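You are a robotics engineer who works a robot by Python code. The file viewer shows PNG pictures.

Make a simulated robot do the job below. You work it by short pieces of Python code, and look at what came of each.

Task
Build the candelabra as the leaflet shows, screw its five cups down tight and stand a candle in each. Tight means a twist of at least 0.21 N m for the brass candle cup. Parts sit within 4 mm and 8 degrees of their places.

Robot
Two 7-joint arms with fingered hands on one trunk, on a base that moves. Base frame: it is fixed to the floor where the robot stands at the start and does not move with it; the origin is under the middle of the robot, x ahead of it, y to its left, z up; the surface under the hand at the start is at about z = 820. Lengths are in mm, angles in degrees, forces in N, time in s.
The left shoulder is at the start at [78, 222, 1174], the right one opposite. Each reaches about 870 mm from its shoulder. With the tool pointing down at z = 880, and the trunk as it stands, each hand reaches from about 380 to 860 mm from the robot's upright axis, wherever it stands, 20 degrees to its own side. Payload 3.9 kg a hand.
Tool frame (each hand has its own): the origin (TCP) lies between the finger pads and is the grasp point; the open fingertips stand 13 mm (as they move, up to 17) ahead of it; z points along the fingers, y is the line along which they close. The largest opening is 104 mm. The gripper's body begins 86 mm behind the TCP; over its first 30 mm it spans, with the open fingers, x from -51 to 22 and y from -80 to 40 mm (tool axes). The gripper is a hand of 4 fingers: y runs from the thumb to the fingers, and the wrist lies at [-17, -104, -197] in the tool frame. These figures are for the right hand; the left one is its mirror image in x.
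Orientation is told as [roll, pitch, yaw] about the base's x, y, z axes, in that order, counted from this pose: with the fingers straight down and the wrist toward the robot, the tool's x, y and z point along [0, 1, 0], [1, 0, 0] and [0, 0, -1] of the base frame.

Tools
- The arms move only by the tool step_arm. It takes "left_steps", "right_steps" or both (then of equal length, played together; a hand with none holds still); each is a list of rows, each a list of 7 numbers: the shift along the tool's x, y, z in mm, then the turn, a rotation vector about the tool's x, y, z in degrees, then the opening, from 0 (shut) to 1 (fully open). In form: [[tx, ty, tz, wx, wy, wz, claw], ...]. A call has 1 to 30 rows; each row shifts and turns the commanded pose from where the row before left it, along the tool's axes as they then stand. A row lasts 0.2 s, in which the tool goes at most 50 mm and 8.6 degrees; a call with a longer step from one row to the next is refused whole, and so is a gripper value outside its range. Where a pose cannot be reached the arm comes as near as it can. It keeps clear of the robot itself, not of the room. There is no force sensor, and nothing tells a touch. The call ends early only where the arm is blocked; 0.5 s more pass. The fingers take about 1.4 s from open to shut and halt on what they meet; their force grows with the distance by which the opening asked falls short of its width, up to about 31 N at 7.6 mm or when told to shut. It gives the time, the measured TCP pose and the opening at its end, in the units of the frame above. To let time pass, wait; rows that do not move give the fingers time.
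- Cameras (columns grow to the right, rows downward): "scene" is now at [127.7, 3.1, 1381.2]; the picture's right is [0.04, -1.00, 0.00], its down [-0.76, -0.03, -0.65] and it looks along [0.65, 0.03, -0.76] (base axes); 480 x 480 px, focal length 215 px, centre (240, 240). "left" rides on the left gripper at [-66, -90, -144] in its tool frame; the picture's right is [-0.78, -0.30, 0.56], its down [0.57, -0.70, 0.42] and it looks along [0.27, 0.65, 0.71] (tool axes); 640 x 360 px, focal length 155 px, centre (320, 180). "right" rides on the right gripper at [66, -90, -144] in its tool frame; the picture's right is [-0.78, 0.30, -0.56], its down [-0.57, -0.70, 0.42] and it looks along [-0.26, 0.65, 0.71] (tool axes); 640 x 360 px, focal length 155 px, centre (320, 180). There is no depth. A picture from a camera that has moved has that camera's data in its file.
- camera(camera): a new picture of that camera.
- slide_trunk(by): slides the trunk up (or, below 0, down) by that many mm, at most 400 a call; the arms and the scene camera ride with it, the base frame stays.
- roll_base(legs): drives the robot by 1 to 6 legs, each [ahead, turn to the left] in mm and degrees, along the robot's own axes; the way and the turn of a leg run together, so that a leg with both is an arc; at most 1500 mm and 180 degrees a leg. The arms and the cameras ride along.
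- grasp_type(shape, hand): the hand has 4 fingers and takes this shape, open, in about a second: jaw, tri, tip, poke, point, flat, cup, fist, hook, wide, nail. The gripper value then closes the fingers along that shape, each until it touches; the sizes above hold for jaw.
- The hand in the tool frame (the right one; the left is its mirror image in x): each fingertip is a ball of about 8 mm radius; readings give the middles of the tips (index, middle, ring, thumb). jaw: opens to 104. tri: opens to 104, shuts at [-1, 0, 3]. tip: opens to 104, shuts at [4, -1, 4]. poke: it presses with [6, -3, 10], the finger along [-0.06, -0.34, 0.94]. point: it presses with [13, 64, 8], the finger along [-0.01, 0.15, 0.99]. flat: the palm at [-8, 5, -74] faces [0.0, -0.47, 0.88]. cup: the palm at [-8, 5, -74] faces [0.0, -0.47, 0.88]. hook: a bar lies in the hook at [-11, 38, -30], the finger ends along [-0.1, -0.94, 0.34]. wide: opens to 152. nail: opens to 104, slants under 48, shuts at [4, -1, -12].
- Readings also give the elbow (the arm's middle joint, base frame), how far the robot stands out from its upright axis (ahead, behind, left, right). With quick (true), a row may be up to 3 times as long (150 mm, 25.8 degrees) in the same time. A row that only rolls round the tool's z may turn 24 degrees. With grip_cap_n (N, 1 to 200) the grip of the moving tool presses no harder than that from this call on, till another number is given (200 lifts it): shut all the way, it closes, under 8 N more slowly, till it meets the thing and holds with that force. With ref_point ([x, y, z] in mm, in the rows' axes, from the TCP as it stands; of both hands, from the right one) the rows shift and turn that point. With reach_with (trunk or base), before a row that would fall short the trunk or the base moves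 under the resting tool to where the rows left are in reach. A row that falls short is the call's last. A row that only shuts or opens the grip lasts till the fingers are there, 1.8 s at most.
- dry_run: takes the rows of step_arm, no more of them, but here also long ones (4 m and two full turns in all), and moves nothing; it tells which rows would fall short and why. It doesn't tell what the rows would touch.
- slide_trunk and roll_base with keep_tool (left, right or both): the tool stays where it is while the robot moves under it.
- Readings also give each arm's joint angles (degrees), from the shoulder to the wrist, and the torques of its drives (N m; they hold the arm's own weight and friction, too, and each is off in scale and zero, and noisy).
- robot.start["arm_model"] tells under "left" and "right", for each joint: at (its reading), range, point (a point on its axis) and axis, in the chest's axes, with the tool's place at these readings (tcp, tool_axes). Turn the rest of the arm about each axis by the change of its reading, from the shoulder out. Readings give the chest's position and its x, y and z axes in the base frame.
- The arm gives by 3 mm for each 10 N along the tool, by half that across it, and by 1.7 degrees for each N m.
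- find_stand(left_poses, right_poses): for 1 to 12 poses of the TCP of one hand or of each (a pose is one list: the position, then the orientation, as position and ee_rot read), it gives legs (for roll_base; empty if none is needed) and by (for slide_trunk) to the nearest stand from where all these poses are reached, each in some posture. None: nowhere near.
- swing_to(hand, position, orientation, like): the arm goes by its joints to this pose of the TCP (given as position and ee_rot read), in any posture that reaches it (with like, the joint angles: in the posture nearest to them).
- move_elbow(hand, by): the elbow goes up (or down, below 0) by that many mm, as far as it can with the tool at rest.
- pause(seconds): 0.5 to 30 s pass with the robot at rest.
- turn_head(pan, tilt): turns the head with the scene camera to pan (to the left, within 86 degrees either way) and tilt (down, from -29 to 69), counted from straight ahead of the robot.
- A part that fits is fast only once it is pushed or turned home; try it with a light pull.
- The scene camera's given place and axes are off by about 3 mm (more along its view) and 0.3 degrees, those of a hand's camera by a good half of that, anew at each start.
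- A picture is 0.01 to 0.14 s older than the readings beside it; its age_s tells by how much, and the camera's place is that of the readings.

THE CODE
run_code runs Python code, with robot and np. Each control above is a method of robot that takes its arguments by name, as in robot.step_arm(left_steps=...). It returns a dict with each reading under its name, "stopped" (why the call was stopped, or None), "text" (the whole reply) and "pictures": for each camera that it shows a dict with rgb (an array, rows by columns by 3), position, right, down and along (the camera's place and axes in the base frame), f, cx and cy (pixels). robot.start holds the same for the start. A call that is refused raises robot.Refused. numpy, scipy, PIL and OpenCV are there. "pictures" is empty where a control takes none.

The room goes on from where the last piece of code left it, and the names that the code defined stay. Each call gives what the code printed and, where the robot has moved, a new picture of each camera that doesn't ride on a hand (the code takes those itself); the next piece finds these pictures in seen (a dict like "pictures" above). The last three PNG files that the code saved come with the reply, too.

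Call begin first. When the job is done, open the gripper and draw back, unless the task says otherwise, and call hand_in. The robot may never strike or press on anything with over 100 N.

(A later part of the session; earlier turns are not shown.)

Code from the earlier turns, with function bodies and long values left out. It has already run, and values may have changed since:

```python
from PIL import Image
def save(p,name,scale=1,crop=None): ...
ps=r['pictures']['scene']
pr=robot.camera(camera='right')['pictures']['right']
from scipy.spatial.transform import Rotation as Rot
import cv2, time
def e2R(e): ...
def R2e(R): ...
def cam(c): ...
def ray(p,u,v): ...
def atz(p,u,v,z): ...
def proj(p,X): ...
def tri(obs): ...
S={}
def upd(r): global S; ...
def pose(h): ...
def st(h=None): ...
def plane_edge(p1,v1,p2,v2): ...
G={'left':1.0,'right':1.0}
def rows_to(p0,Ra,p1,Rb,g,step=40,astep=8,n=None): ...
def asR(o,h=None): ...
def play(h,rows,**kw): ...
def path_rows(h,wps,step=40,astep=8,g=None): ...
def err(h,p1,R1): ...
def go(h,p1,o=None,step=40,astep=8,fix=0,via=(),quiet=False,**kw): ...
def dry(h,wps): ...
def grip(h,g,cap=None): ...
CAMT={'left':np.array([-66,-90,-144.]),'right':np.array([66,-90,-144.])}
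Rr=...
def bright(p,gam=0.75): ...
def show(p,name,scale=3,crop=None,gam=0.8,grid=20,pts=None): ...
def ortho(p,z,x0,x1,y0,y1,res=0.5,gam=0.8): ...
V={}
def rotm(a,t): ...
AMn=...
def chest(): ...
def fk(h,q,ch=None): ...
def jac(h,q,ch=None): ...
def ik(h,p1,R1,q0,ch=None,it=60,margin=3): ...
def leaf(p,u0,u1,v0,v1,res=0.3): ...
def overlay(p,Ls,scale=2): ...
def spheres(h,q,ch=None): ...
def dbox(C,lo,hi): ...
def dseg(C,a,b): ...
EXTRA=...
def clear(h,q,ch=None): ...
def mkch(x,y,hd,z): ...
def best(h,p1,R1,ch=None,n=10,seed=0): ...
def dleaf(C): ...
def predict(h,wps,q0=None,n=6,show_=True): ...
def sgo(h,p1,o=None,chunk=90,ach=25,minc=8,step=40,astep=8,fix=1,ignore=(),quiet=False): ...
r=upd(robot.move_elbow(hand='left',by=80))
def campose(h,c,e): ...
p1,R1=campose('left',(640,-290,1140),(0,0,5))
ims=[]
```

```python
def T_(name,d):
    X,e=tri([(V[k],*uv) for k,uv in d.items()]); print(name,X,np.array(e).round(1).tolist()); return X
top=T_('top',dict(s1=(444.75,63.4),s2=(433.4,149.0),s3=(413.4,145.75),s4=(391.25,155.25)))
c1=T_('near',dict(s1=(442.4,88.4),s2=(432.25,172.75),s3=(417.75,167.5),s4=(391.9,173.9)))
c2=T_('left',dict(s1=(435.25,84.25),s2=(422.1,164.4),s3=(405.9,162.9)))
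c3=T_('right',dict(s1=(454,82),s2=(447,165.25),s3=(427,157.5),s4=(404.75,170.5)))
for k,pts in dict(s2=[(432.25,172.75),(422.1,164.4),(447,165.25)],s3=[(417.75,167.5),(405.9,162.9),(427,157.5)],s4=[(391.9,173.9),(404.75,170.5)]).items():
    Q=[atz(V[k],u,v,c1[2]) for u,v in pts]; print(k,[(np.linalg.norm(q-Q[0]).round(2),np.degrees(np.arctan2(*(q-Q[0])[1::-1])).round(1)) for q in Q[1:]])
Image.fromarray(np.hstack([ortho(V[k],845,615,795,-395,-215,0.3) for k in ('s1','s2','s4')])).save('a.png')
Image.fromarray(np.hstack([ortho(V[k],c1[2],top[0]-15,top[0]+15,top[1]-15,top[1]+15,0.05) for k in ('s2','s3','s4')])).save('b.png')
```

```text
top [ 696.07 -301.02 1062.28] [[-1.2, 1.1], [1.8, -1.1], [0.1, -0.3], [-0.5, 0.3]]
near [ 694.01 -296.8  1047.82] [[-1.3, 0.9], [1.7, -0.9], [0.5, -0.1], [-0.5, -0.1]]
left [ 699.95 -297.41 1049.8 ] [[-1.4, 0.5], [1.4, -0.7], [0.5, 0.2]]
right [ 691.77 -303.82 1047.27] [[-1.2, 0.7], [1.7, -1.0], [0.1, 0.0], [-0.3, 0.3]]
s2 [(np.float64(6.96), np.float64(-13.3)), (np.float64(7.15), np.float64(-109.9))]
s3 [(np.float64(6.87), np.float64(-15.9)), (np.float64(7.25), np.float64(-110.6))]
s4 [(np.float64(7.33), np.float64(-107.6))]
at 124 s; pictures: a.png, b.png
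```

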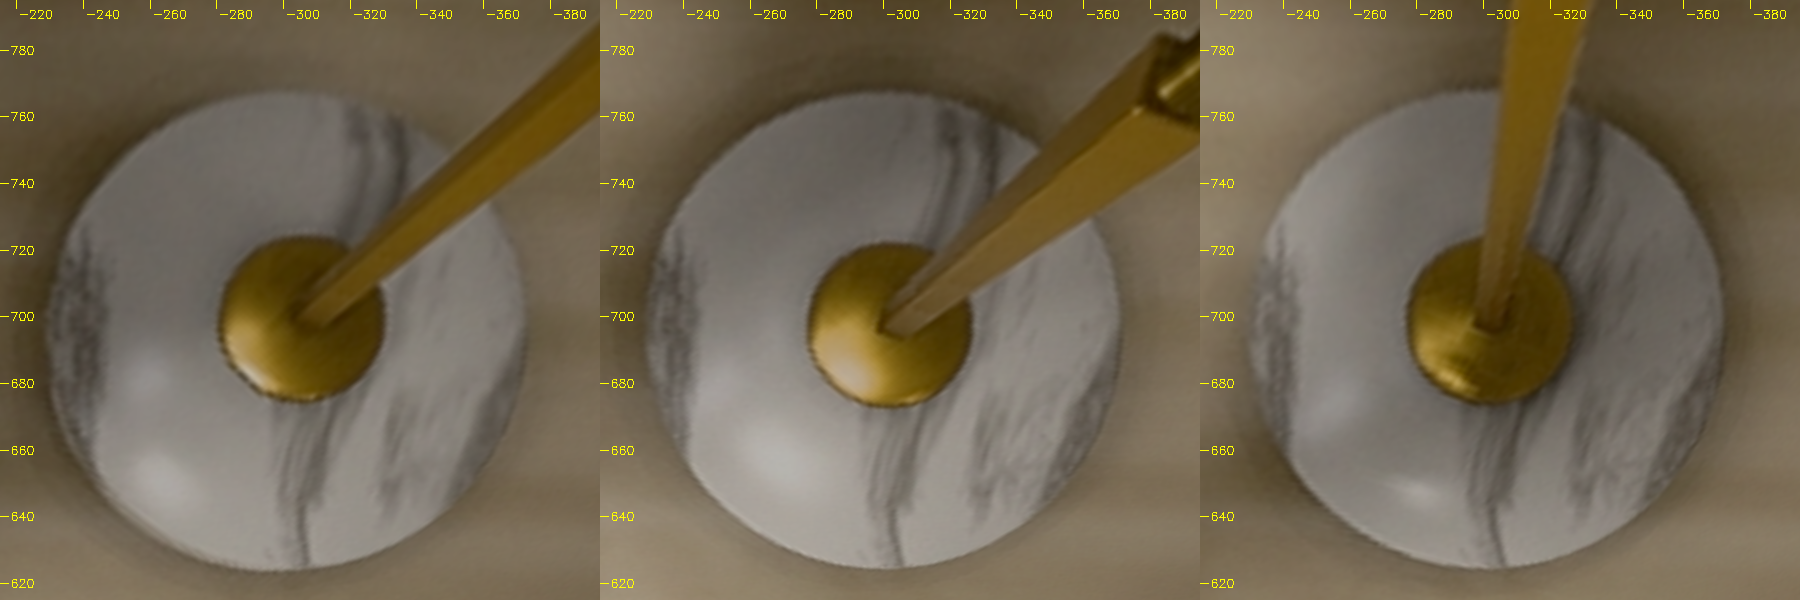

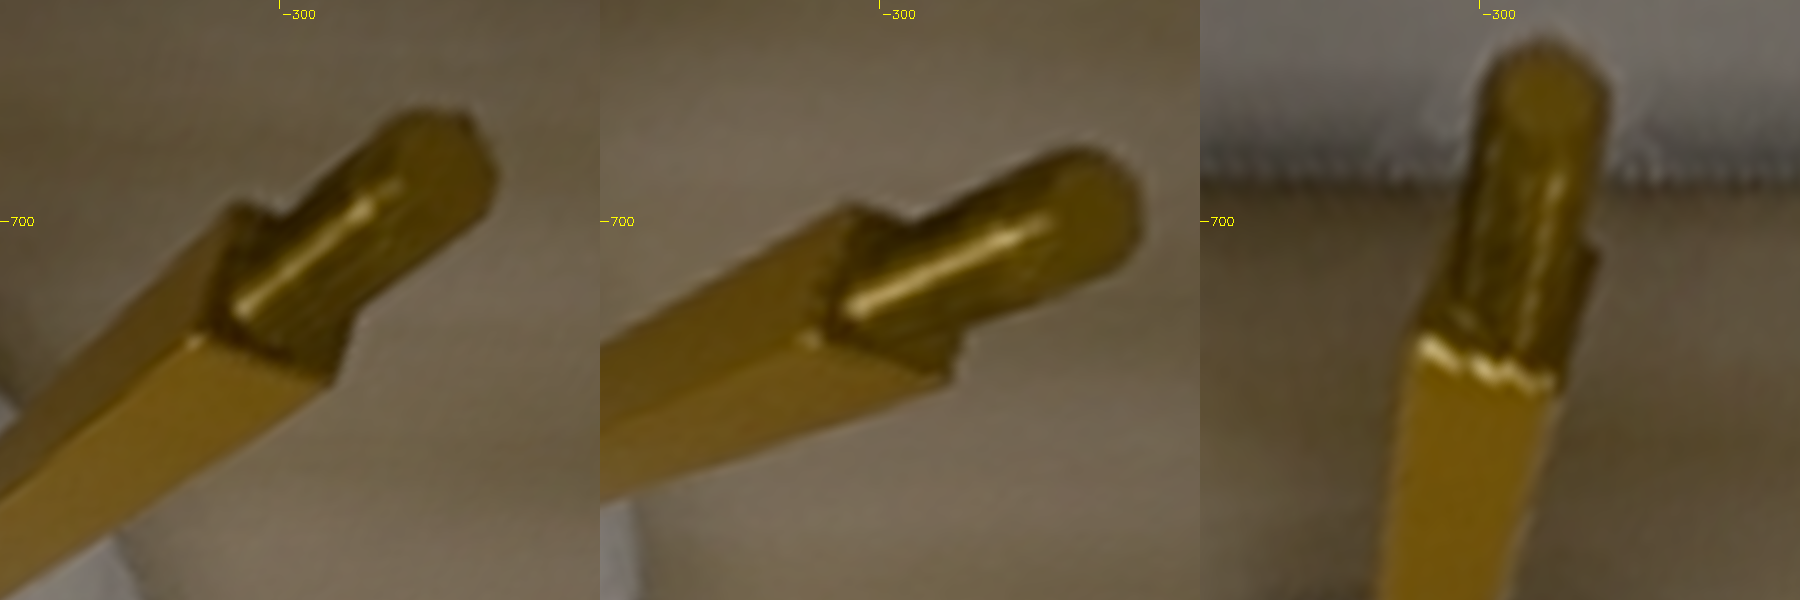

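```python
def gray(p): return cv2.cvtColor(np.asarray(p['rgb']),cv2.COLOR_RGB2GRAY).astype(np.float32)
def shift(p0,p1,c,hw=14,sr=12):
    a=cv2.GaussianBlur(np.asarray(p0['rgb']).astype(np.float32),(0,0),0.8);b=cv2.GaussianBlur(np.asarray(p1['rgb']).astype(np.float32),(0,0),0.8)
    u,v=int(c[0]),int(c[1]);t=a[v-hw:v+hw,u-hw:u+hw];m=cv2.matchTemplate(b[v-hw-sr:v+hw+sr,u-hw-sr:u+hw+sr],t,cv2.TM_CCOEFF_NORMED)
    j,i=np.unravel_index(m.argmax(),m.shape);f=lambda l,c_,r:0.5*(l-r)/(l-2*c_+r)
    return np.array([i-sr+f(*m[j,i-1:i+2]),j-sr+f(*m[j-1:j+2,i])])
p0=cam('left');c=proj(p0,top-[0,0,8])
for i in range(6):
    play('right',[[0,0,-3 if i%2==0 else 3,0,0,0,1]]); p=cam('left'); print(pose('left')[0],S['left_ee_rot'],p['position'],shift(p0,p,c),p['age_s'])
print('moves')
for d in [(2,0,0),(2,0,0),(-2,0,0),(-2,0,0),(0,1,0),(0,1,0),(0,-1,0),(0,-1,0),(0,0,-20),(0,0,20),(20,0,0),(-20,0,0)]:
    play('left',[[*d,0,0,0,1]]); p=cam('left')
    s=shift(p0,p,c) if max(map(abs,d))<5 or sum(d)*(1 if d[2] else -1)>0 else None
    print(d,pose('left')[0],S['left_ee_rot'],s)
Rl=pose('left')[1]; print([proj(p0,top-[0,0,8]-Rl[:,i])-c for i in range(3)])
```

```text
[ 724.5 -217.   995.4] [0.0, -0.1, 4.9] [ 640.6 -289.6 1140.6] [ 0.64 -0.65] 0.097
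[ 724.5 -216.9  995.4] [0.0, -0.1, 4.9] [ 640.6 -289.6 1140.6] [ 0.74 -0.67] 0.099
[ 724.6 -216.9  995.4] [0.0, -0.1, 4.9] [ 640.6 -289.5 1140.6] [ 0.77 -0.68] 0.085
[ 724.5 -217.   995.5] [0.0, -0.1, 4.9] [ 640.5 -289.6 1140.6] [ 0.7  -0.63] 0.103
[ 724.5 -217.   995.4] [0.0, -0.1, 4.9] [ 640.6 -289.6 1140.6] [ 0.56 -0.62] 0.106
[ 724.5 -217.   995.4] [0.0, -0.1, 4.9] [ 640.6 -289.6 1140.6] [ 0.67 -0.66] 0.075
moves
(2, 0, 0) [ 724.9 -215.6  995.1] [0.0, -0.1, 4.9] [ 3.45 -2.2 ]
(2, 0, 0) [ 724.6 -212.4  995.3] [0.0, -0.1, 4.9] [ 5.44 -5.12]
(-2, 0, 0) [ 724.5 -214.2  995.4] [0.0, -0.1, 4.9] [ 3.16 -3.37]
(-2, 0, 0) [ 723.3 -217.7  995.2] [0.0, -0.1, 4.9] [ 0.49 -1.78]
(0, 1, 0) [ 725.4 -217.5  996.1] [0.0, -0.1, 4.8] [ 0.92 -0.67]
(0, 1, 0) [ 726.7 -217.   996.6] [0.0, -0.1, 4.9] [1.67 0.35]
(0, -1, 0) [ 725.  -218.3  995.3] [0.0, -0.1, 4.8] [0.85 0.16]
(0, -1, 0) [ 725.2 -217.9  995.8] [0.0, -0.1, 4.8] [-0.21 -0.71]
(0, 0, -20) [ 723.7 -216.6 1015.3] [0.0, -0.1, 4.9] None
(0, 0, 20) [ 724.6 -216.8  995.7] [0.0, -0.1, 4.9] [-0.03 -1.66]
(20, 0, 0) [ 722.9 -198.   995.6] [0.0, -0.1, 4.9] None
(-20, 0, 0) [ 724.2 -218.1  995.1] [0.0, -0.1, 4.8] [-3.03  0.14]
[array([ 1.51, -1.01]), array([1.02, 1.06]), array([-0.36, -0.85])]
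at 135 s; pictures: scene
```

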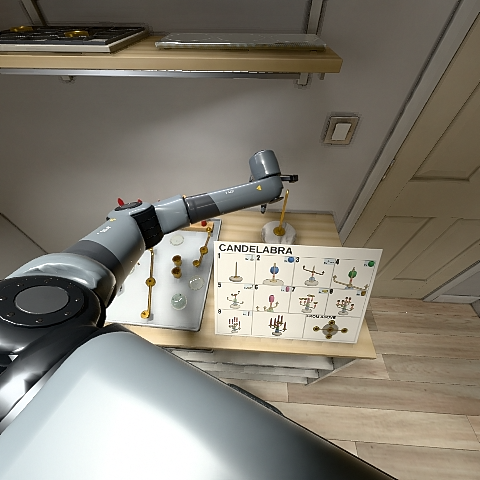

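```python
def swivel(h,p1,R1,ch=None,q0=None):
    p1=np.array(p1,float);rng=AMn[h]['rng']
    q,ok=ik(h,p1,R1,np.array([45,45,-45,80,35,-60,50.]) if q0 is None else q0,ch)
    if not ok: return []
    out=[q]
    for sg in (1,-1):
        qq=q.copy();prev=None
        for i in range(14):
            J=jac(h,qq,ch)[0];J[:3]/=300;nv=np.linalg.svd(J)[2][-1]
            nv*=np.sign(nv@prev) if prev is not None else sg*np.sign(nv[2]);prev=nv
            q2,ok=ik(h,p1,R1,qq+nv*14,ch,it=15)
            if not ok or np.abs(q2-qq).max()<1: break
            qq=q2;out.append(qq)
    return out
def best2(h,p1,R1,ch=None,ignore=('stem',),q0=None):
    rng=AMn[h]['rng'];o=[]
    for q in swivel(h,p1,R1,ch,q0):
        c={k:v for k,v in clear(h,q,ch).items() if k not in ignore};m=min(v[0] for v in c.values());lm=np.min(np.minimum(q-rng[:,0],rng[:,1]-q))
        o.append((min(m,50)+min(lm,25),m,lm,q,c))
    return max(o,key=lambda t:t[0]) if o else None
ST=np.array([696,-301.]);EXTRA['stem']=[((*ST,850),(*ST,1062),6)]
for stand in [(-22,-160,-20.5,1230),(-22,-160,-20.5,1292),(-39,-160,-40,1292)]:
    ch=mkch(*stand);print(stand)
    for n,p1,rl,ys in [('stemlow',(*ST,880),-25,(-40,-20,0,20)),('long',(*ST,915),-25,(-60,-40,-20,0)),('short low',(*ST,985),-25,(-75,-60,30,45)),('stemtop',(*ST,1110),-25,(-60,-40,-20,0,30)),('far',(773,-326,1045),0,(-60,-40,-20,0,20)),('rightend',(656,-423,975),0,(-75,-55,-35,-15,5)),('center',(*ST,1085),0,(-90,-60,-30,0,30))]:
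        o=[]
        for y in ys:
            b=best2('left',p1,e2R((rl,0,y)),ch); o.append((y,None if b is None else (b[1],int(b[2]),int(b[3][3]))))
        print('  ',n,o)
```

```text
(-22, -160, -20.5, 1230)
   stemlow [(-40, (57, 45, 62)), (-20, (58, 22, 68)), (0, (33, 11, 79)), (20, (-3, 23, 84))]
   long [(-60, (56, 31, 33)), (-40, (53, 66, 68)), (-20, (48, 21, 79)), (0, (49, 5, 83))]
   short low [(-75, None), (-60, (51, 46, 50)), (30, (30, 24, 93)), (45, (23, 24, 87))]
   stemtop [(-60, (30, 34, 53)), (-40, (46, 42, 75)), (-20, (47, 43, 87)), (0, (41, 36, 93)), (30, (40, 25, 93))]
   far [(-60, (46, 25, 27)), (-40, (46, 46, 48)), (-20, (48, 47, 51)), (0, (52, 40, 45)), (20, (57, 27, 29))]
   rightend [(-75, (51, 49, 58)), (-55, (56, 54, 69)), (-35, (53, 46, 73)), (-15, (39, 46, 71)), (5, (33, 43, 63))]
   center [(-90, (35, 37, 56)), (-60, (49, 42, 77)), (-30, (42, 34, 83)), (0, (38, 26, 82)), (30, (38, 26, 72))]
(-22, -160, -20.5, 1292)
   stemlow [(-40, (53, 45, 48)), (-20, (52, 26, 57)), (0, (24, 22, 70)), (20, (-6, 24, 74))]
   long [(-60, None), (-40, (52, 56, 58)), (-20, (54, 26, 69)), (0, (42, 17, 76))]
   short low [(-75, None), (-60, (76, 38, 40)), (30, (29, 28, 87)), (45, (22, 25, 81))]
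   stemtop [(-60, (28, 40, 54)), (-40, (46, 54, 76)), (-20, (48, 44, 86)), (0, (41, 41, 92)), (30, (41, 25, 96))]
   far [(-60, None), (-40, (46, 44, 46)), (-20, (48, 46, 48)), (0, (52, 39, 41)), (20, (57, 22, 24))]
   rightend [(-75, (80, 45, 51)), (-55, (60, 48, 63)), (-35, (53, 50, 67)), (-15, (40, 32, 66)), (5, (33, 38, 56))]
   center [(-90, (34, 43, 56)), (-60, (49, 50, 77)), (-30, (43, 36, 81)), (0, (38, 27, 79)), (30, (38, 25, 71))]
(-39, -160, -40, 1292)
   stemlow [(-40, (51, 66, 72)), (-20, (54, 39, 76)), (0, (32, 21, 85)), (20, (7, 17, 89))]
   long [(-60, (63, 54, 56)), (-40, (53, 66, 77)), (-20, (53, 47, 85)), (0, (44, 20, 90))]
   short low [(-75, (50, 39, 47)), (-60, (81, 53, 67)), (30, (30, 24, 103)), (45, (23, 23, 98))]
   stemtop [(-60, (31, 40, 74)), (-40, (46, 51, 91)), (-20, (47, 42, 100)), (0, (41, 38, 105)), (30, (40, 26, 107))]
   far [(-60, (45, 60, 64)), (-40, (46, 57, 72)), (-20, (48, 49, 74)), (0, (52, 38, 71)), (20, (51, 27, 61))]
   rightend [(-75, (81, 65, 78)), (-55, (60, 58, 85)), (-35, (50, 55, 88)), (-15, (44, 25, 88)), (5, (36, 31, 84))]
   center [(-90, (36, 47, 78)), (-60, (49, 42, 92)), (-30, (42, 33, 98)), (0, (38, 24, 97)), (30, (39, 36, 94))]
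at 135 s; pictures: none, as the robot has not moved
```

```python
from scipy.optimize import least_squares
from scipy.ndimage import map_coordinates
def circ(c,r,n=48,a0=0,a1=360,ax=None):
    t=np.radians(np.linspace(a0,a1,n,endpoint=False));u=np.array([1.,0,0]);v=np.array([0,1.,0])
    if ax is not None:
        ax=np.asarray(ax,float)/np.linalg.norm(ax);u=u-ax*(u@ax);u/=np.linalg.norm(u);v=np.cross(ax,u)
    return np.asarray(c,float)+r*(np.cos(t)[:,None]*u+np.sin(t)[:,None]*v)
def edges(p,uv,nrm,k=2.5):
    im=np.asarray(p['rgb']).astype(np.float32)**0.8;s=np.arange(-k-0.5,k+0.51,0.25);tg=nrm[:,::-1]*[1,-1];prof=0
    for o in (-0.7,0,0.7):
        P=uv[:,None]+nrm[:,None]*s[None,:,None]+o*tg[:,None]-0.5
        prof=prof+np.stack([map_coordinates(im[...,c],[P[...,1],P[...,0]],order=1,mode='nearest') for c in range(3)],-1)/3
    g=np.linalg.norm(prof[:,4:]-prof[:,:-4],axis=-1);sm=s[2:-2];g2=g*np.exp(-0.5*(sm/(1.3*k))**2);i=g2.argmax(1)
    w=np.where(np.abs(sm[None]-sm[i][:,None])<=0.76,g**3,0);off=(w*sm).sum(1)/(w.sum(1)+1e-9)
    ok=(uv[:,0]>3)&(uv[:,0]<im.shape[1]-3)&(uv[:,1]>3)&(uv[:,1]<im.shape[0]-3)
    return uv+nrm*off[:,None],np.clip(g.max(1)/6,0,1)*ok
def fitcirc(ps_,c,r,free='xyzr',ks=(3,2,1.5),arc=None):
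    x=np.array([*c,r],float);idx=['xyzr'.index(f) for f in free]
    for k in ks:
        D=[]
        for p in ps_:
            a=(0,360) if arc is None else arc(p,x)
            uv=proj(p,circ(x[:3],x[3],48,*a));n_=proj(p,circ(x[:3],x[3],48,a[0]+0.5,a[1]+0.5))-uv;n_=n_[:,::-1]*[1,-1];n_/=np.linalg.norm(n_,axis=1)[:,None]
            e,w=edges(p,uv,n_,k);D.append((p,a,e,n_,w))
        def f(y):
            xx=x.copy();xx[idx]=y
            return np.concatenate([w*((proj(p,circ(xx[:3],xx[3],48,*a))-e)*n_).sum(1) for p,a,e,n_,w in D])
        s=least_squares(f,x[idx],loss='cauchy',f_scale=0.4);x[idx]=s.x
    return x,float(np.median(np.abs(s.fun)))
def look(p,c,half=35,size=400,pts=None,gam=0.8,grid=0):
    # perspective-corrected close-up centred on world point c, half = half width in mm
    c=np.asarray(c,float);d=c-p['position'];D=np.linalg.norm(d);d/=D;rt=np.cross(d,[0,0,1.])
    rt=rt/np.linalg.norm(rt) if np.linalg.norm(rt)>0.15 else np.cross(d,[1.,0,0])/np.linalg.norm(np.cross(d,[1.,0,0]))
    dn=np.cross(d,rt);q=dict(position=p['position'],along=d,right=rt,down=dn,f=D*size/2/half,cx=size/2,cy=size/2)
    g=(np.arange(size)+0.5-size/2)*2*half/size;uv=proj(p,c+g[None,:,None]*rt+g[:,None,None]*dn)-0.5
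    q['rgb']=cv2.remap(np.asarray(p['rgb']),uv[...,0].astype(np.float32),uv[...,1].astype(np.float32),cv2.INTER_CUBIC)
    a=bright(q,gam).copy()
    if pts is not None:
        for j,PP in enumerate(pts if isinstance(pts,list) else [pts]):
            for u,v in proj(q,np.asarray(PP,float).reshape(-1,3)): cv2.circle(a,(int(u),int(v)),1,[(0,255,0),(255,0,255),(0,255,255),(255,0,0)][j%4],-1)
    q['img']=a;return q
def sheet(qs,name,cols=4):
    ims=[q['img'] if isinstance(q,dict) else q for q in qs]
    while len(ims)%cols: ims.append(np.zeros_like(ims[0]))
    Image.fromarray(np.vstack([np.hstack(ims[i:i+cols]) for i in range(0,len(ims),cols)])).save(name)
hubL=T_('hubL',dict(l1=(569.5,249.5),l2=(411,311),l4=((1609-960)/1.5,309/1.5),l5=(811/1.5,(764-540)/1.5)))
hubS=T_('hubS',dict(l1=(567,77),l2=(444.3,154.5),l4=((1648-960)/1.5,136/1.5)))
T_('panA',dict(l1=(446.5,127.7),l2=(367.7,181),l6=((1739-960)/1.5,(698-540)/1.5)))
T_('panB',dict(l1=(427,250),l2=(334.3,296),l6=((1738-960)/1.5,(904-540)/1.5)))
qs=[]
for c,r_,ks in [(hubL,15,('l1','l2','l4','l5')),((573,192,868),12,('l1','l4','l5','l6')),((535,80,858),16,('l1','l2','l3','l4'))]:
    x,e=fitcirc([V[k] for k in ks],c,r_,ks=(5,3,2,1.5)); print(x,e)
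    qs+=[look(V[k],x[:3],35,400,circ(x[:3],x[3],24)) for k in ks]
sheet(qs,'a.png')
sheet([look(V[k],c,50,400) for c,ks in [((413,277,848),('l1','l3','l4','l5')),((378,42,848),('l2','l3','l4')),((540,378,860),('l3','l5','l6'))] for k in ks]+[look(ps,(378,42,848),50,400),look(ps,(540,378,860),50,400)],'b.png')
```

```text
hubL [448.76 158.51 842.25] [[-0.8, -0.3], [1.4, 0.6], [-1.6, 0.0], [1.0, -0.2]]
hubS [597.8   -5.54 840.69] [[-0.6, 0.6], [1.7, 0.2], [-1.3, -0.3]]
panA [641.57 114.33 830.7 ] [[-0.1, -0.0], [0.2, 0.4], [-0.2, -0.4]]
panB [495.52 262.98 829.08] [[-0.2, 1.0], [0.2, 0.4], [-0.6, -1.6]]
[449.15 158.25 841.98  14.81] 0.5602523484713924
[573.72 192.08 866.89  12.07] 0.3350123037704693
[530.25  83.61 868.46  13.85] 0.44637826809626846
at 135 s; pictures: a.png, b.png
```

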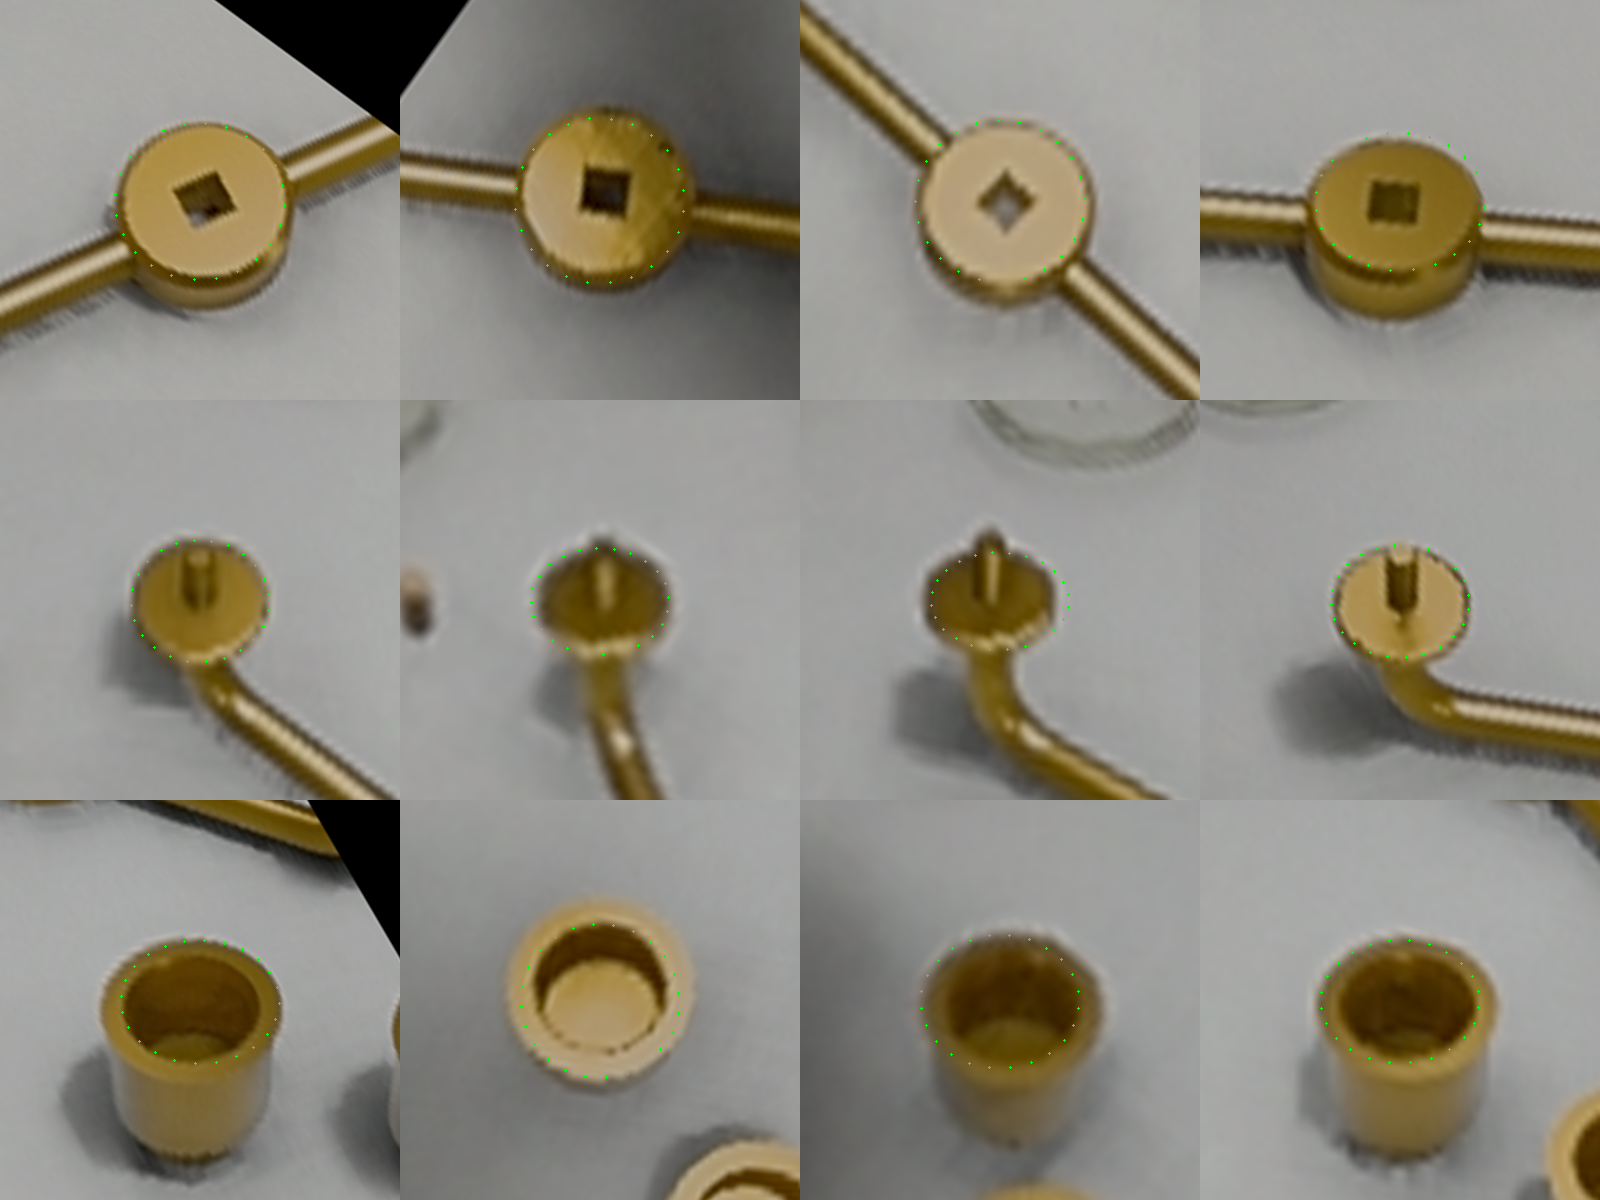

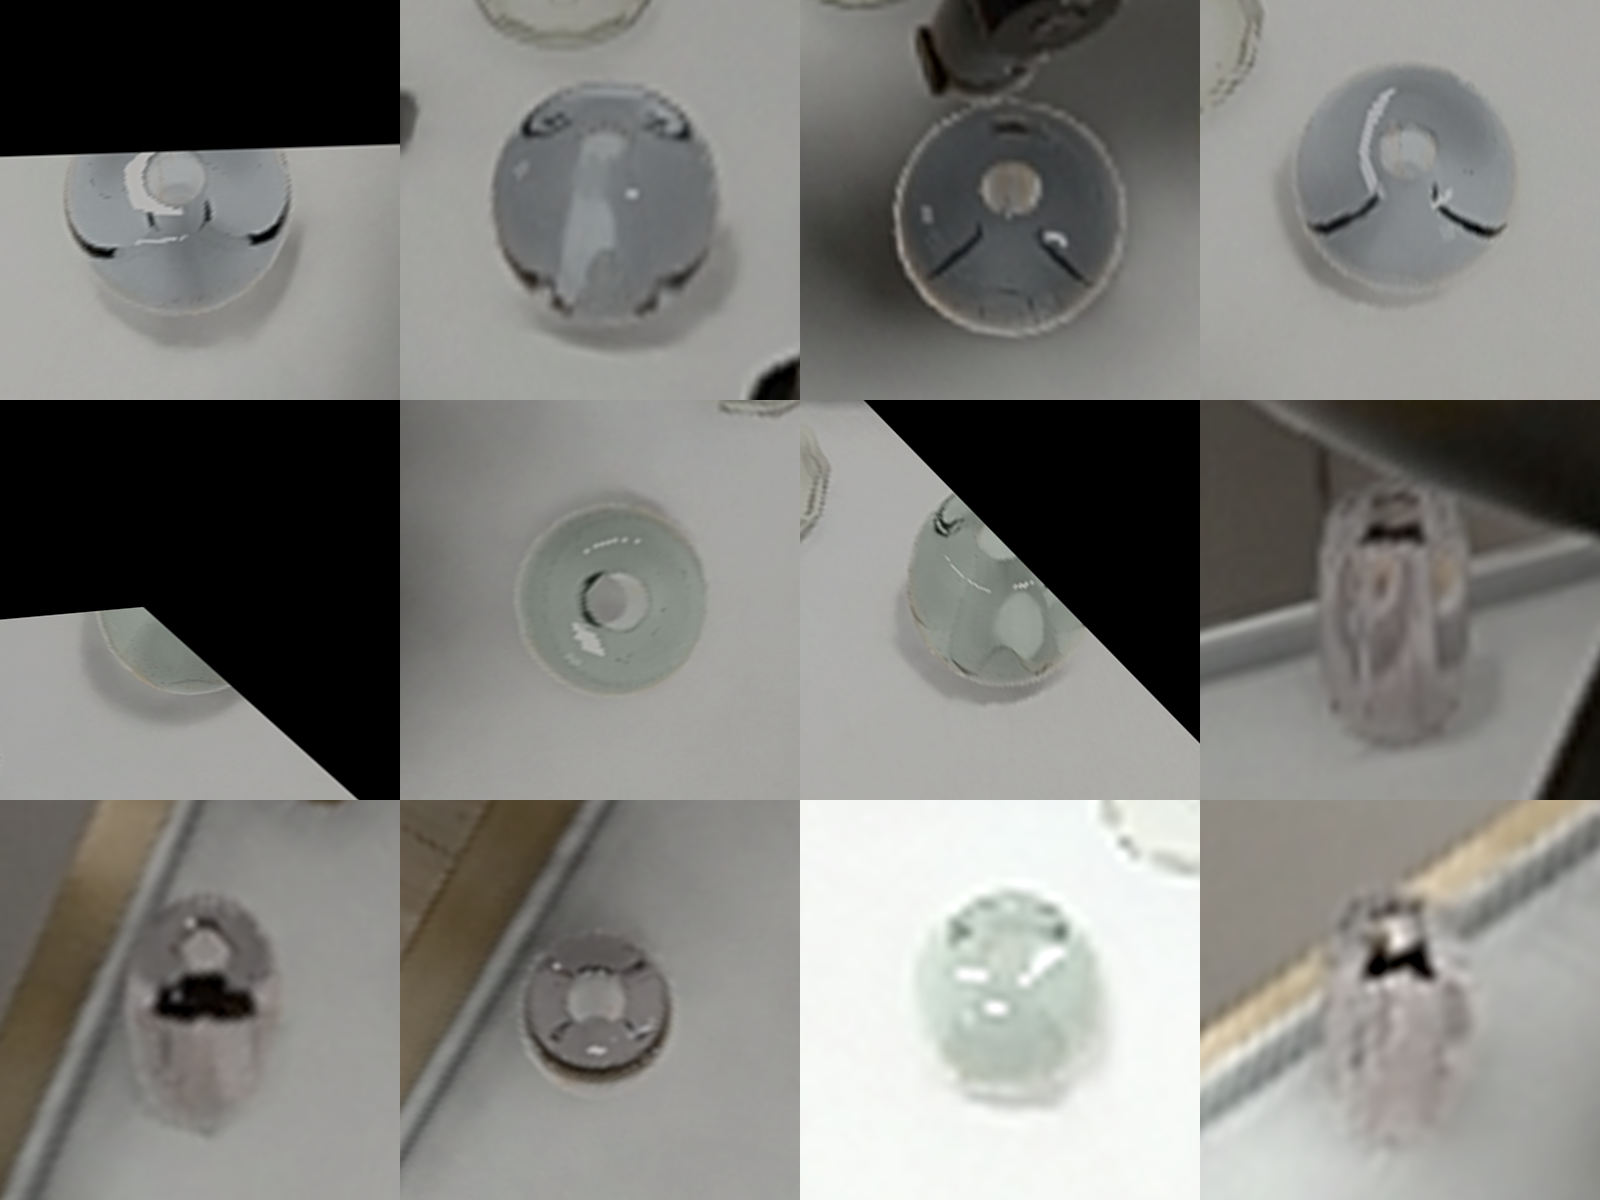

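```python
def snap(h,wait=0.6):
    if wait: upd(robot.pause(seconds=wait))
    return cam(h)
def Pinch(h,c,R,off=(0,0,3.5)): return np.asarray(c,float)-R@np.array(off,float)
for e in [(0,-45,-10),(0,-45,10),(0,-35,0),(-20,-45,0)]:
    for c in [(600,-420,1130),(580,-400,1150)]:
        p1,R1=campose('right',c,e); b=best2('right',p1,R1,ignore=())
        Rp=np.array([Rr.T@pr[k] for k in ('right','down','along')]); d=Rp@(R1.T@(top-np.array(c)))
        print(e,c,p1,(320+155*d[0]/d[2],180+155*d[1]/d[2]),None if b is None else (b[1],int(b[2]),b[3].round(0)))
BLUE=np.array([413,277,856.])
for y in (0,30,60):
    b=best2('left',BLUE,e2R((-25,0,y))); print(y,b[1],int(b[2]),b[3].round(0))
st()
predict('left',[([640,-100,1060],[0,0,0]),([540,100,1030],[-25,0,15]),([413,277,960],[-25,0,30]),(BLUE,None)])
```

```text
(0, -45, -10) (600, -420, 1130) [ 751.49 -513.73 1091.82] (np.float64(-311.09272470845053), np.float64(30.46098972313348)) (45, 16, array([  89.,   31., -122.,   52.,  -23.,  -29.,  156.]))
(0, -45, -10) (580, -400, 1150) [ 731.49 -493.73 1111.82] (np.float64(-58.45419469349906), np.float64(140.7661435685265)) (42, 20, array([  95.,   35., -125.,   65.,  -16.,  -35.,  151.]))
(0, -45, 10) (600, -420, 1130) [ 774.41 -456.26 1091.82] (np.float64(71.90312735169573), np.float64(133.25121848361246)) (47, 18, array([ 57.,  -4.,   5.,  48.,  40., -26., -39.]))
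(0, -45, 10) (580, -400, 1150) [ 754.41 -436.26 1111.82] (np.float64(126.94277925301688), np.float64(179.51498158693482)) (42, 21, array([ 50.,  -2.,  -8.,  61.,  30., -27., -19.]))
(0, -35, 0) (600, -420, 1130) [ 756.32 -486.   1063.66] (np.float64(19.432292850286956), np.float64(75.54252942733193)) (49, 25, array([ 77.,  28., -95.,  40., -43.,  -5., 147.]))
(0, -35, 0) (580, -400, 1150) [ 736.32 -466.   1083.66] (np.float64(105.42494598232193), np.float64(135.00323295735)) (58, 25, array([  88.,   34., -113.,   56.,  -25.,  -14.,  147.]))
(-20, -45, 0) (600, -420, 1130) [ 743.36 -531.27 1113.92] (np.float64(-754.5893526371053), np.float64(-339.02442377637396)) (45, 23, array([  93.,   33., -123.,   59.,  -11.,  -37.,  132.]))
(-20, -45, 0) (580, -400, 1150) [ 723.36 -511.27 1133.92] (np.float64(-202.0669301446395), np.float64(8.987769786673312)) (47, 24, array([  97.,   37., -123.,   70.,   -7.,  -42.,  128.]))
0 57 29 [-36.  22.  44. 104.  76. -65. -20.]
30 57 3 [-63.  51.  16.  96. -68.   8. 169.]
60 57 24 [-41.   2.  27. 120.   4. -45.  64.]
left [ 724.2 -218.1  995.1] [ 0.  -0.1  4.8] w 103.9 q [ 51.   40.9 -52.   80.5  29.1 -76.2  72.9] el [ 394.9   59.8 1178.2]
right [ 289.6 -636.6 1161.2] [  0.1   0.  -20.4] w 103.0 q [ -2.5  65.9  16.6 140.1  59.9 -88.2  37.4] el [-121.1 -650.3 1181.7]
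t 134.7 chest [-22.1, -158.7, 1292.4] base [-27.8, -158.0, -21.4]
   [ 640. -100. 1060.] True [ 32.  68. -37. 117.  38. -80.  71.] {'leaf': (43, 1)}
   [ 540.  100. 1030.] True [-51.  68.  26. 133.  43. -42.  75.] {}
   [413. 277. 960.] True [-63.  32.  36. 129.  53. -39.  41.] {}
   [413. 277. 856.] True [-54.  28.  24. 116.  47. -30.  36.] {'table': (57, 4)}
at 135 s; pictures: none, as the robot has not moved
```

```python
sgo('left',[690,-130,1030],[0,0,0])
sgo('left',[560,100,1040],[-25,0,0])
sgo('left',[450,290,980],[-25,0,10])
upd(robot.grasp_type(shape='tri',hand='left')); V['b1']=snap('left')
p1,R1=campose('right',(570,-420,1145),(0,-45,20)); print(p1)
predict('right',[([450,-560,1190],[0,-20,0]),([620,-500,1170],[0,-35,15]),(p1,R1)])
show(V['b1'],'a.png',2)
```

```text
left at [ 689.2 -128.6 1029.6] [0.2 0.3 0.1] err [ 0.8 -1.4  0.4] [-0.2 -0.3 -0.1] q [ 40.  59. -44. 102.  36. -76.  68.] {}
left at [ 559.1  100.9 1040.2] [-25.1   0.2   0.2] err [ 0.9 -0.9 -0.2] [ 0.1 -0.2 -0.2] q [-49.  75.  31. 125.  72. -37.  46.] {}
left at [450.3 289.4 979.9] [-24.7  -0.2   9.9] err [-0.3  0.6  0.1] [-0.33  0.15  0.1 ] q [-51.  39.  46. 117.  81. -54.   8.] {}
[ 748.06 -425.43 1106.82]
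   [ 450. -560. 1190.] True [ 23.  61. -13. 130.  48. -65.  31.] {}
   [ 620. -500. 1170.] True [ 42.  42. -31.  99.  48. -39.  12.] {}
   [ 748.06 -425.43 1106.82] True [ 59.  24. -47.  62.  68. -11. -11.] {'leaf': (54, 1)}
at 147 s; pictures: scene, a.png
```

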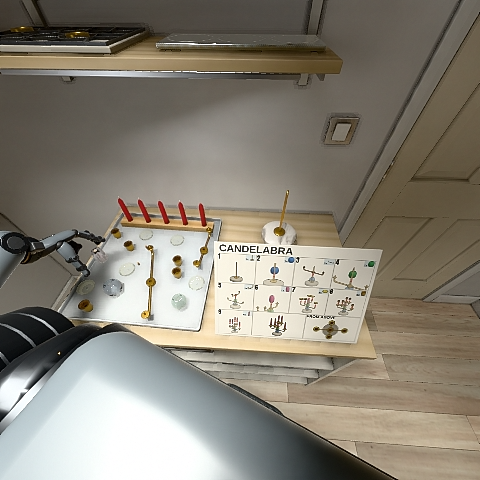

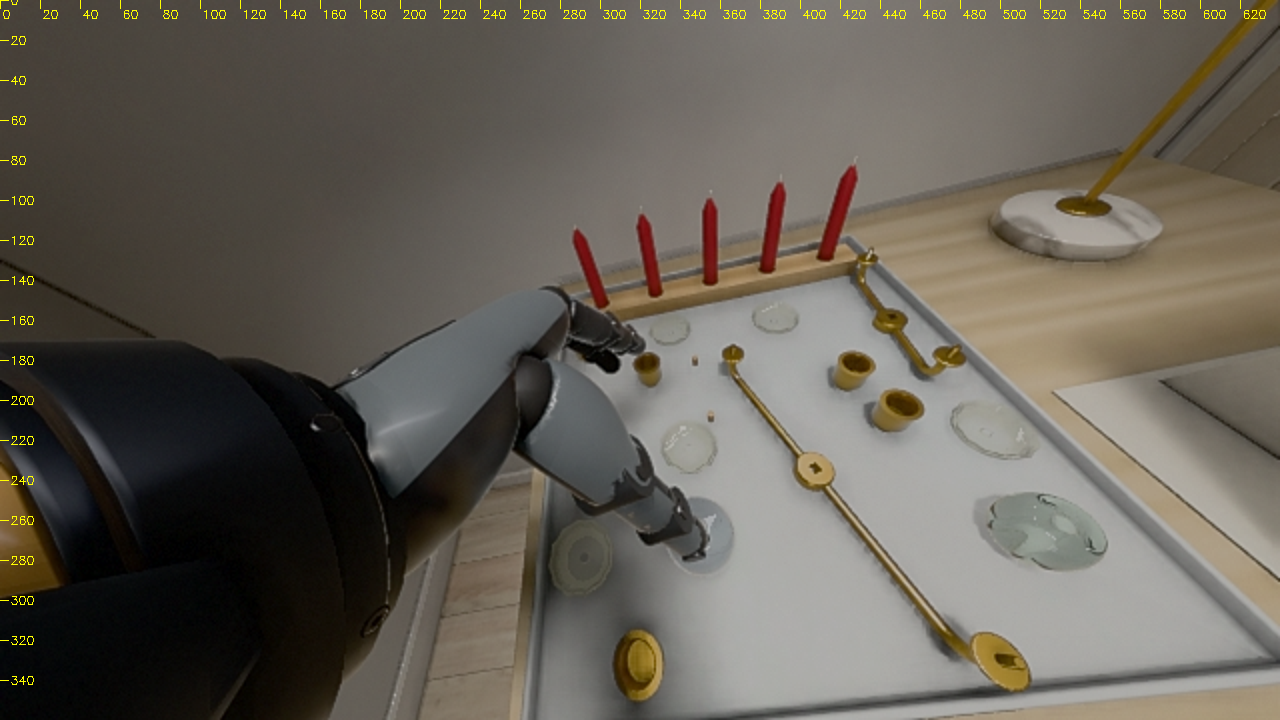

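```python
CMD={h:pose(h) for h in ('left','right')}
def play(h,rows,k=0.0,**kw):
    r=None
    for i in range(0,len(rows),30):
        r=upd(robot.step_arm(**{h+'_steps':rows[i:i+30]},**kw))
        p,R=CMD[h]
        for w in rows[i:i+30]:
            p=p+R@np.array(w[:3]);R=R@Rot.from_rotvec(np.radians(w[3:6])).as_matrix()
        pm,Rm=pose(h)
        if r.get('stopped') or np.linalg.norm(pm-p)>12:
            print('!!',r['text'][:300],pm-p); CMD[h]=(pm,Rm); r['stopped']=r.get('stopped') or 'short'; break
        CMD[h]=(p+k*(pm-p),Rot.from_rotvec(k*Rot.from_matrix(Rm@R.T).as_rotvec()).as_matrix()@R)
    return r
def asR(o,h=None):
    if o is None: return CMD[h][1]
    o=np.asarray(o,float); return o if o.shape==(3,3) else e2R(o)
def report(h):
    e,a=err(h,*CMD[h]); print(h,'cmd',CMD[h][0],R2e(CMD[h][1]),'cmd-meas',e,a,'w',S[h+'_grip_width'],'q',np.array(S[h+'_joint angles']).round(0),{k:v for k,v in clear(h,S[h+'_joint angles']).items() if v[0]<40})
def sgo(h,p1,o=None,chunk=90,ach=25,minc=8,step=40,astep=8,k=0.25,ignore=(),quiet=False):
    p1=np.asarray(p1,float);R1=asR(o,h);p0,Ra=CMD[h];rv=Rot.from_matrix(Ra.T@R1).as_rotvec()
    n=max(1,int(np.ceil(max(np.linalg.norm(p1-p0)/chunk,np.degrees(np.linalg.norm(rv))/ach))))
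    for i in range(1,n+1):
        pc,Rc=CMD[h];pn=p0+(p1-p0)*i/n;Rn=Ra@Rot.from_rotvec(rv*i/n).as_matrix();q=np.array(S[h+'_joint angles']);c0=clear(h,q)
        for t in (0.5,1):
            q,ok=ik(h,pc+(pn-pc)*t,Ra@Rot.from_rotvec(rv*(i-1+t)/n).as_matrix(),q,margin=0.5);c=clear(h,q)
            bad={k_:v for k_,v in c.items() if v[0]<minc and k_ not in ignore and v[0]<c0[k_][0]}
            if bad or not ok: print('HALT before',pn,ok,bad,q.round(0)); raise RuntimeError('halt')
        r=play(h,rows_to(pc,Rc,pn,Rn,G[h],step,astep),k=k)
        if r.get('stopped'): raise RuntimeError('short')
    if not quiet: report(h)
def rel(h,d=(0,0,0),w=(0,0,0),about=None,step=10,astep=4,quiet=False,**kw):
    p,R=CMD[h];Q=Rot.from_rotvec(np.radians(w)).as_matrix();c=p if about is None else np.asarray(about,float)
    r=play(h,rows_to(p,R,c+Q@(p-c)+d,Q@R,G[h],step,astep),**kw)
    if not quiet: report(h)
    return r
def tips(h):
    p,R=pose(h); return p+np.array(S[h+'_fingertips'])@R.T
def sil(p,c,r,n=48,a0=0,a1=360):
    d=np.asarray(c)-p['position'];D=np.linalg.norm(d);return circ(np.asarray(c)-d*(r/D)**2,r*np.sqrt(1-(r/D)**2),n,a0,a1,ax=d)
def fitgen(ps_,model,x0,idx=None,ks=(4,2.5,1.5),mask=None):
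    # model(p,x,eps)-> 3D points on contour; eps shifts along the contour
    x=np.array(x0,float);idx=list(range(len(x))) if idx is None else idx
    for k in ks:
        D=[]
        for p in ps_:
            uv=proj(p,model(p,x,0));n_=proj(p,model(p,x,0.5))-uv;n_=n_[:,::-1]*[1,-1];n_/=np.linalg.norm(n_,axis=1)[:,None]
            e,w=edges(p,uv,n_,k)
            if mask is not None: w=w*mask(p,uv)
            D.append((p,e,n_,w))
        def f(y):
            xx=x.copy();xx[idx]=y
            return np.concatenate([w*((proj(p,model(p,xx,0))-e)*n_).sum(1) for p,e,n_,w in D])
        s=least_squares(f,x[idx],loss='cauchy',f_scale=0.4);x[idx]=s.x
    return x
msph=lambda p,x,e:sil(p,x[:3],x[3],48,e,360+e)
sgo('right',[450,-560,1190],[0,-20,0],quiet=True);sgo('right',[620,-500,1170],[0,-35,15],quiet=True);sgo('right',p1,R1)
V['e1']=snap('right')
sgo('left',[460,350,950],[-15,0,10]); V['b2']=snap('left')
sgo('left',[413,320,935],[-25,0,15]); V['b3']=snap('left')
x=fitgen([V['b2'],V['b3']],msph,[*BLUE,28.5]);print(x)
sheet([look(V[k],x[:3],50,400,sil(V[k],x[:3],x[3])) for k in ('b1','b2','b3')]+[look(V['e1'],top,50,400,top)],'a.png')
show(V['e1'],'b.png',2)
```

```text
right cmd [ 748.07 -425.52 1106.96] [  0.07 -45.    19.98] cmd-meas [-0.03  0.28 -0.44] [-0.15 -0.05 -0.08] w 103.0 q [ 59.  23. -46.  61.  70. -12. -14.] {}
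left cmd [460.07 350.48 949.75] [-14.95   0.1    9.97] cmd-meas [-0.23 -1.42  0.75] [-0.1  -0.32  0.08] w 103.7 q [-48.  44.  43. 107.  75. -52.   3.] {}
left cmd [413.   320.2  935.02] [-24.95   0.    15.1 ] cmd-meas [-0.   -0.6  -0.08] [-0.14 -0.04 -0.3 ] w 103.7 q [-52.  32.  45. 114.  80. -51.   4.] {}
[414.01 269.99 845.39  27.88]
at 160 s; pictures: scene, a.png, b.png
```

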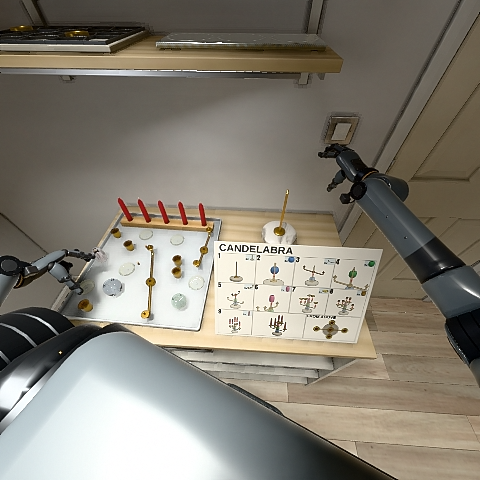

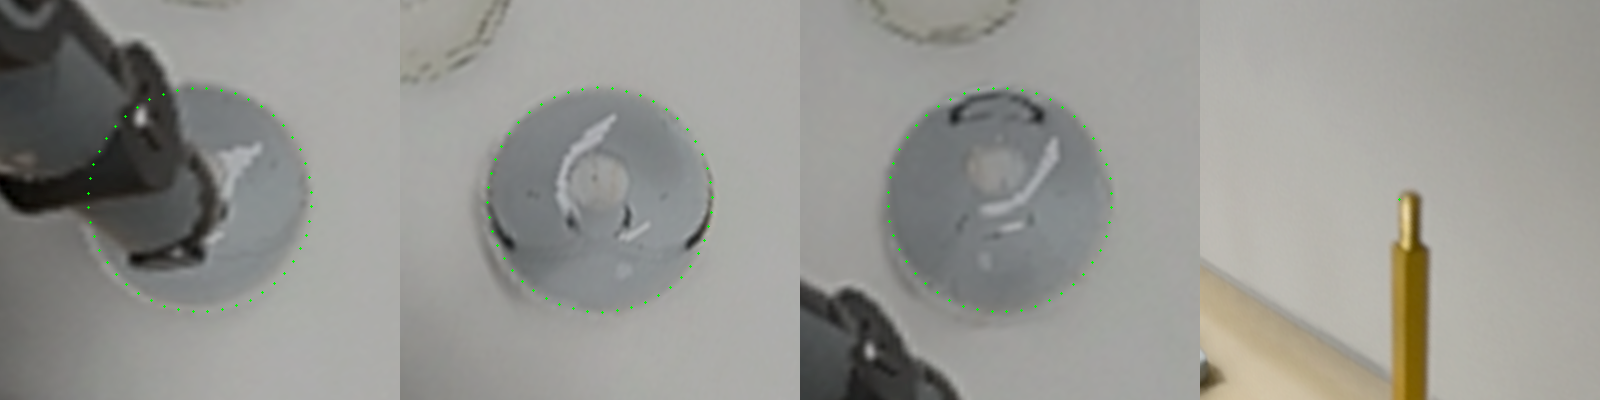

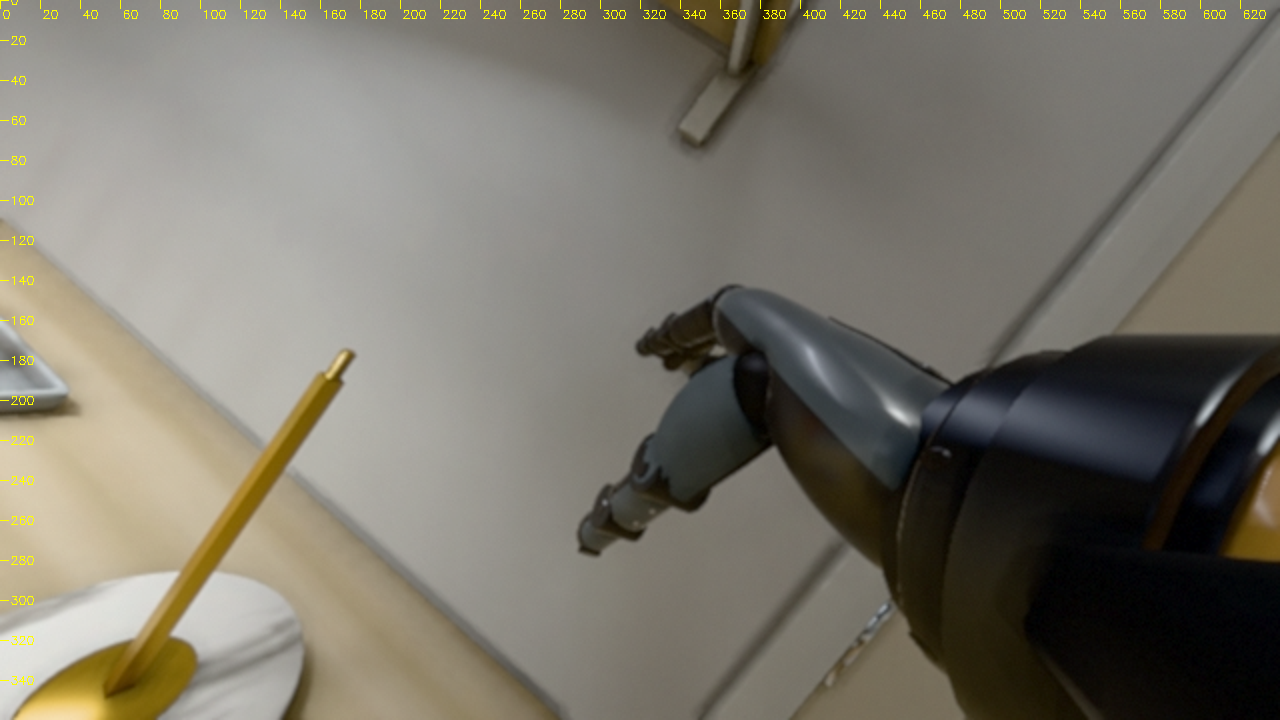

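```python
x=fitgen([V[k] for k in ('b2','b3','l3','l4','l5')],msph,[412,273,855,27.5]);print(x)
x=fitgen([V[k] for k in ('b2','b3')],msph,[*x[:3],27.5],idx=[0,1,3]);print(x); BLUE=x[:3].copy()
grip('left',0.8)
Rg=e2R((-25,0,15)); pg=Pinch('left',BLUE+[0,0,-1],Rg)
sgo('left',pg+[0,0,60],Rg); V['b4']=snap('left')
sgo('left',pg+[0,0,20],Rg,step=15); V['b5']=snap('left'); print(tips('left'))
sheet([look(V[k],BLUE,70,600,[sil(V[k],BLUE,x[3]),tips('left')]) for k in ('b4','b5')],'a.png',2)
```

```text
[413.22 271.25 851.63  27.27]
[412.75 270.74 851.63  27.19]
left w 82.4 [[-11.2, 48.9, 4.6], [11.1, 49.5, 3.9], [30.0, -7.0, -54.0], [0.1, -48.8, 2.9]]
left cmd [413.07 272.08 913.58] [-25.     0.08  15.  ] cmd-meas [-2.13  0.28  0.68] [ 0.06 -0.22  0.  ] w 82.8 q [-52.  28.  38. 120.  71. -48.   9.] {}
left cmd [412.75 272.3  874.15] [-25.     0.05  14.98] cmd-meas [-1.15 -0.4  -1.05] [ 0.04 -0.14  0.07] w 82.8 q [-50.  27.  34. 114.  70. -45.   5.] {}
[[465.52 274.03 875.57]
 [459.31 293.63 867.1 ]
 [394.12 319.23 911.79]
 [365.89 257.92 873.25]]
at 165 s; pictures: scene, a.png
```

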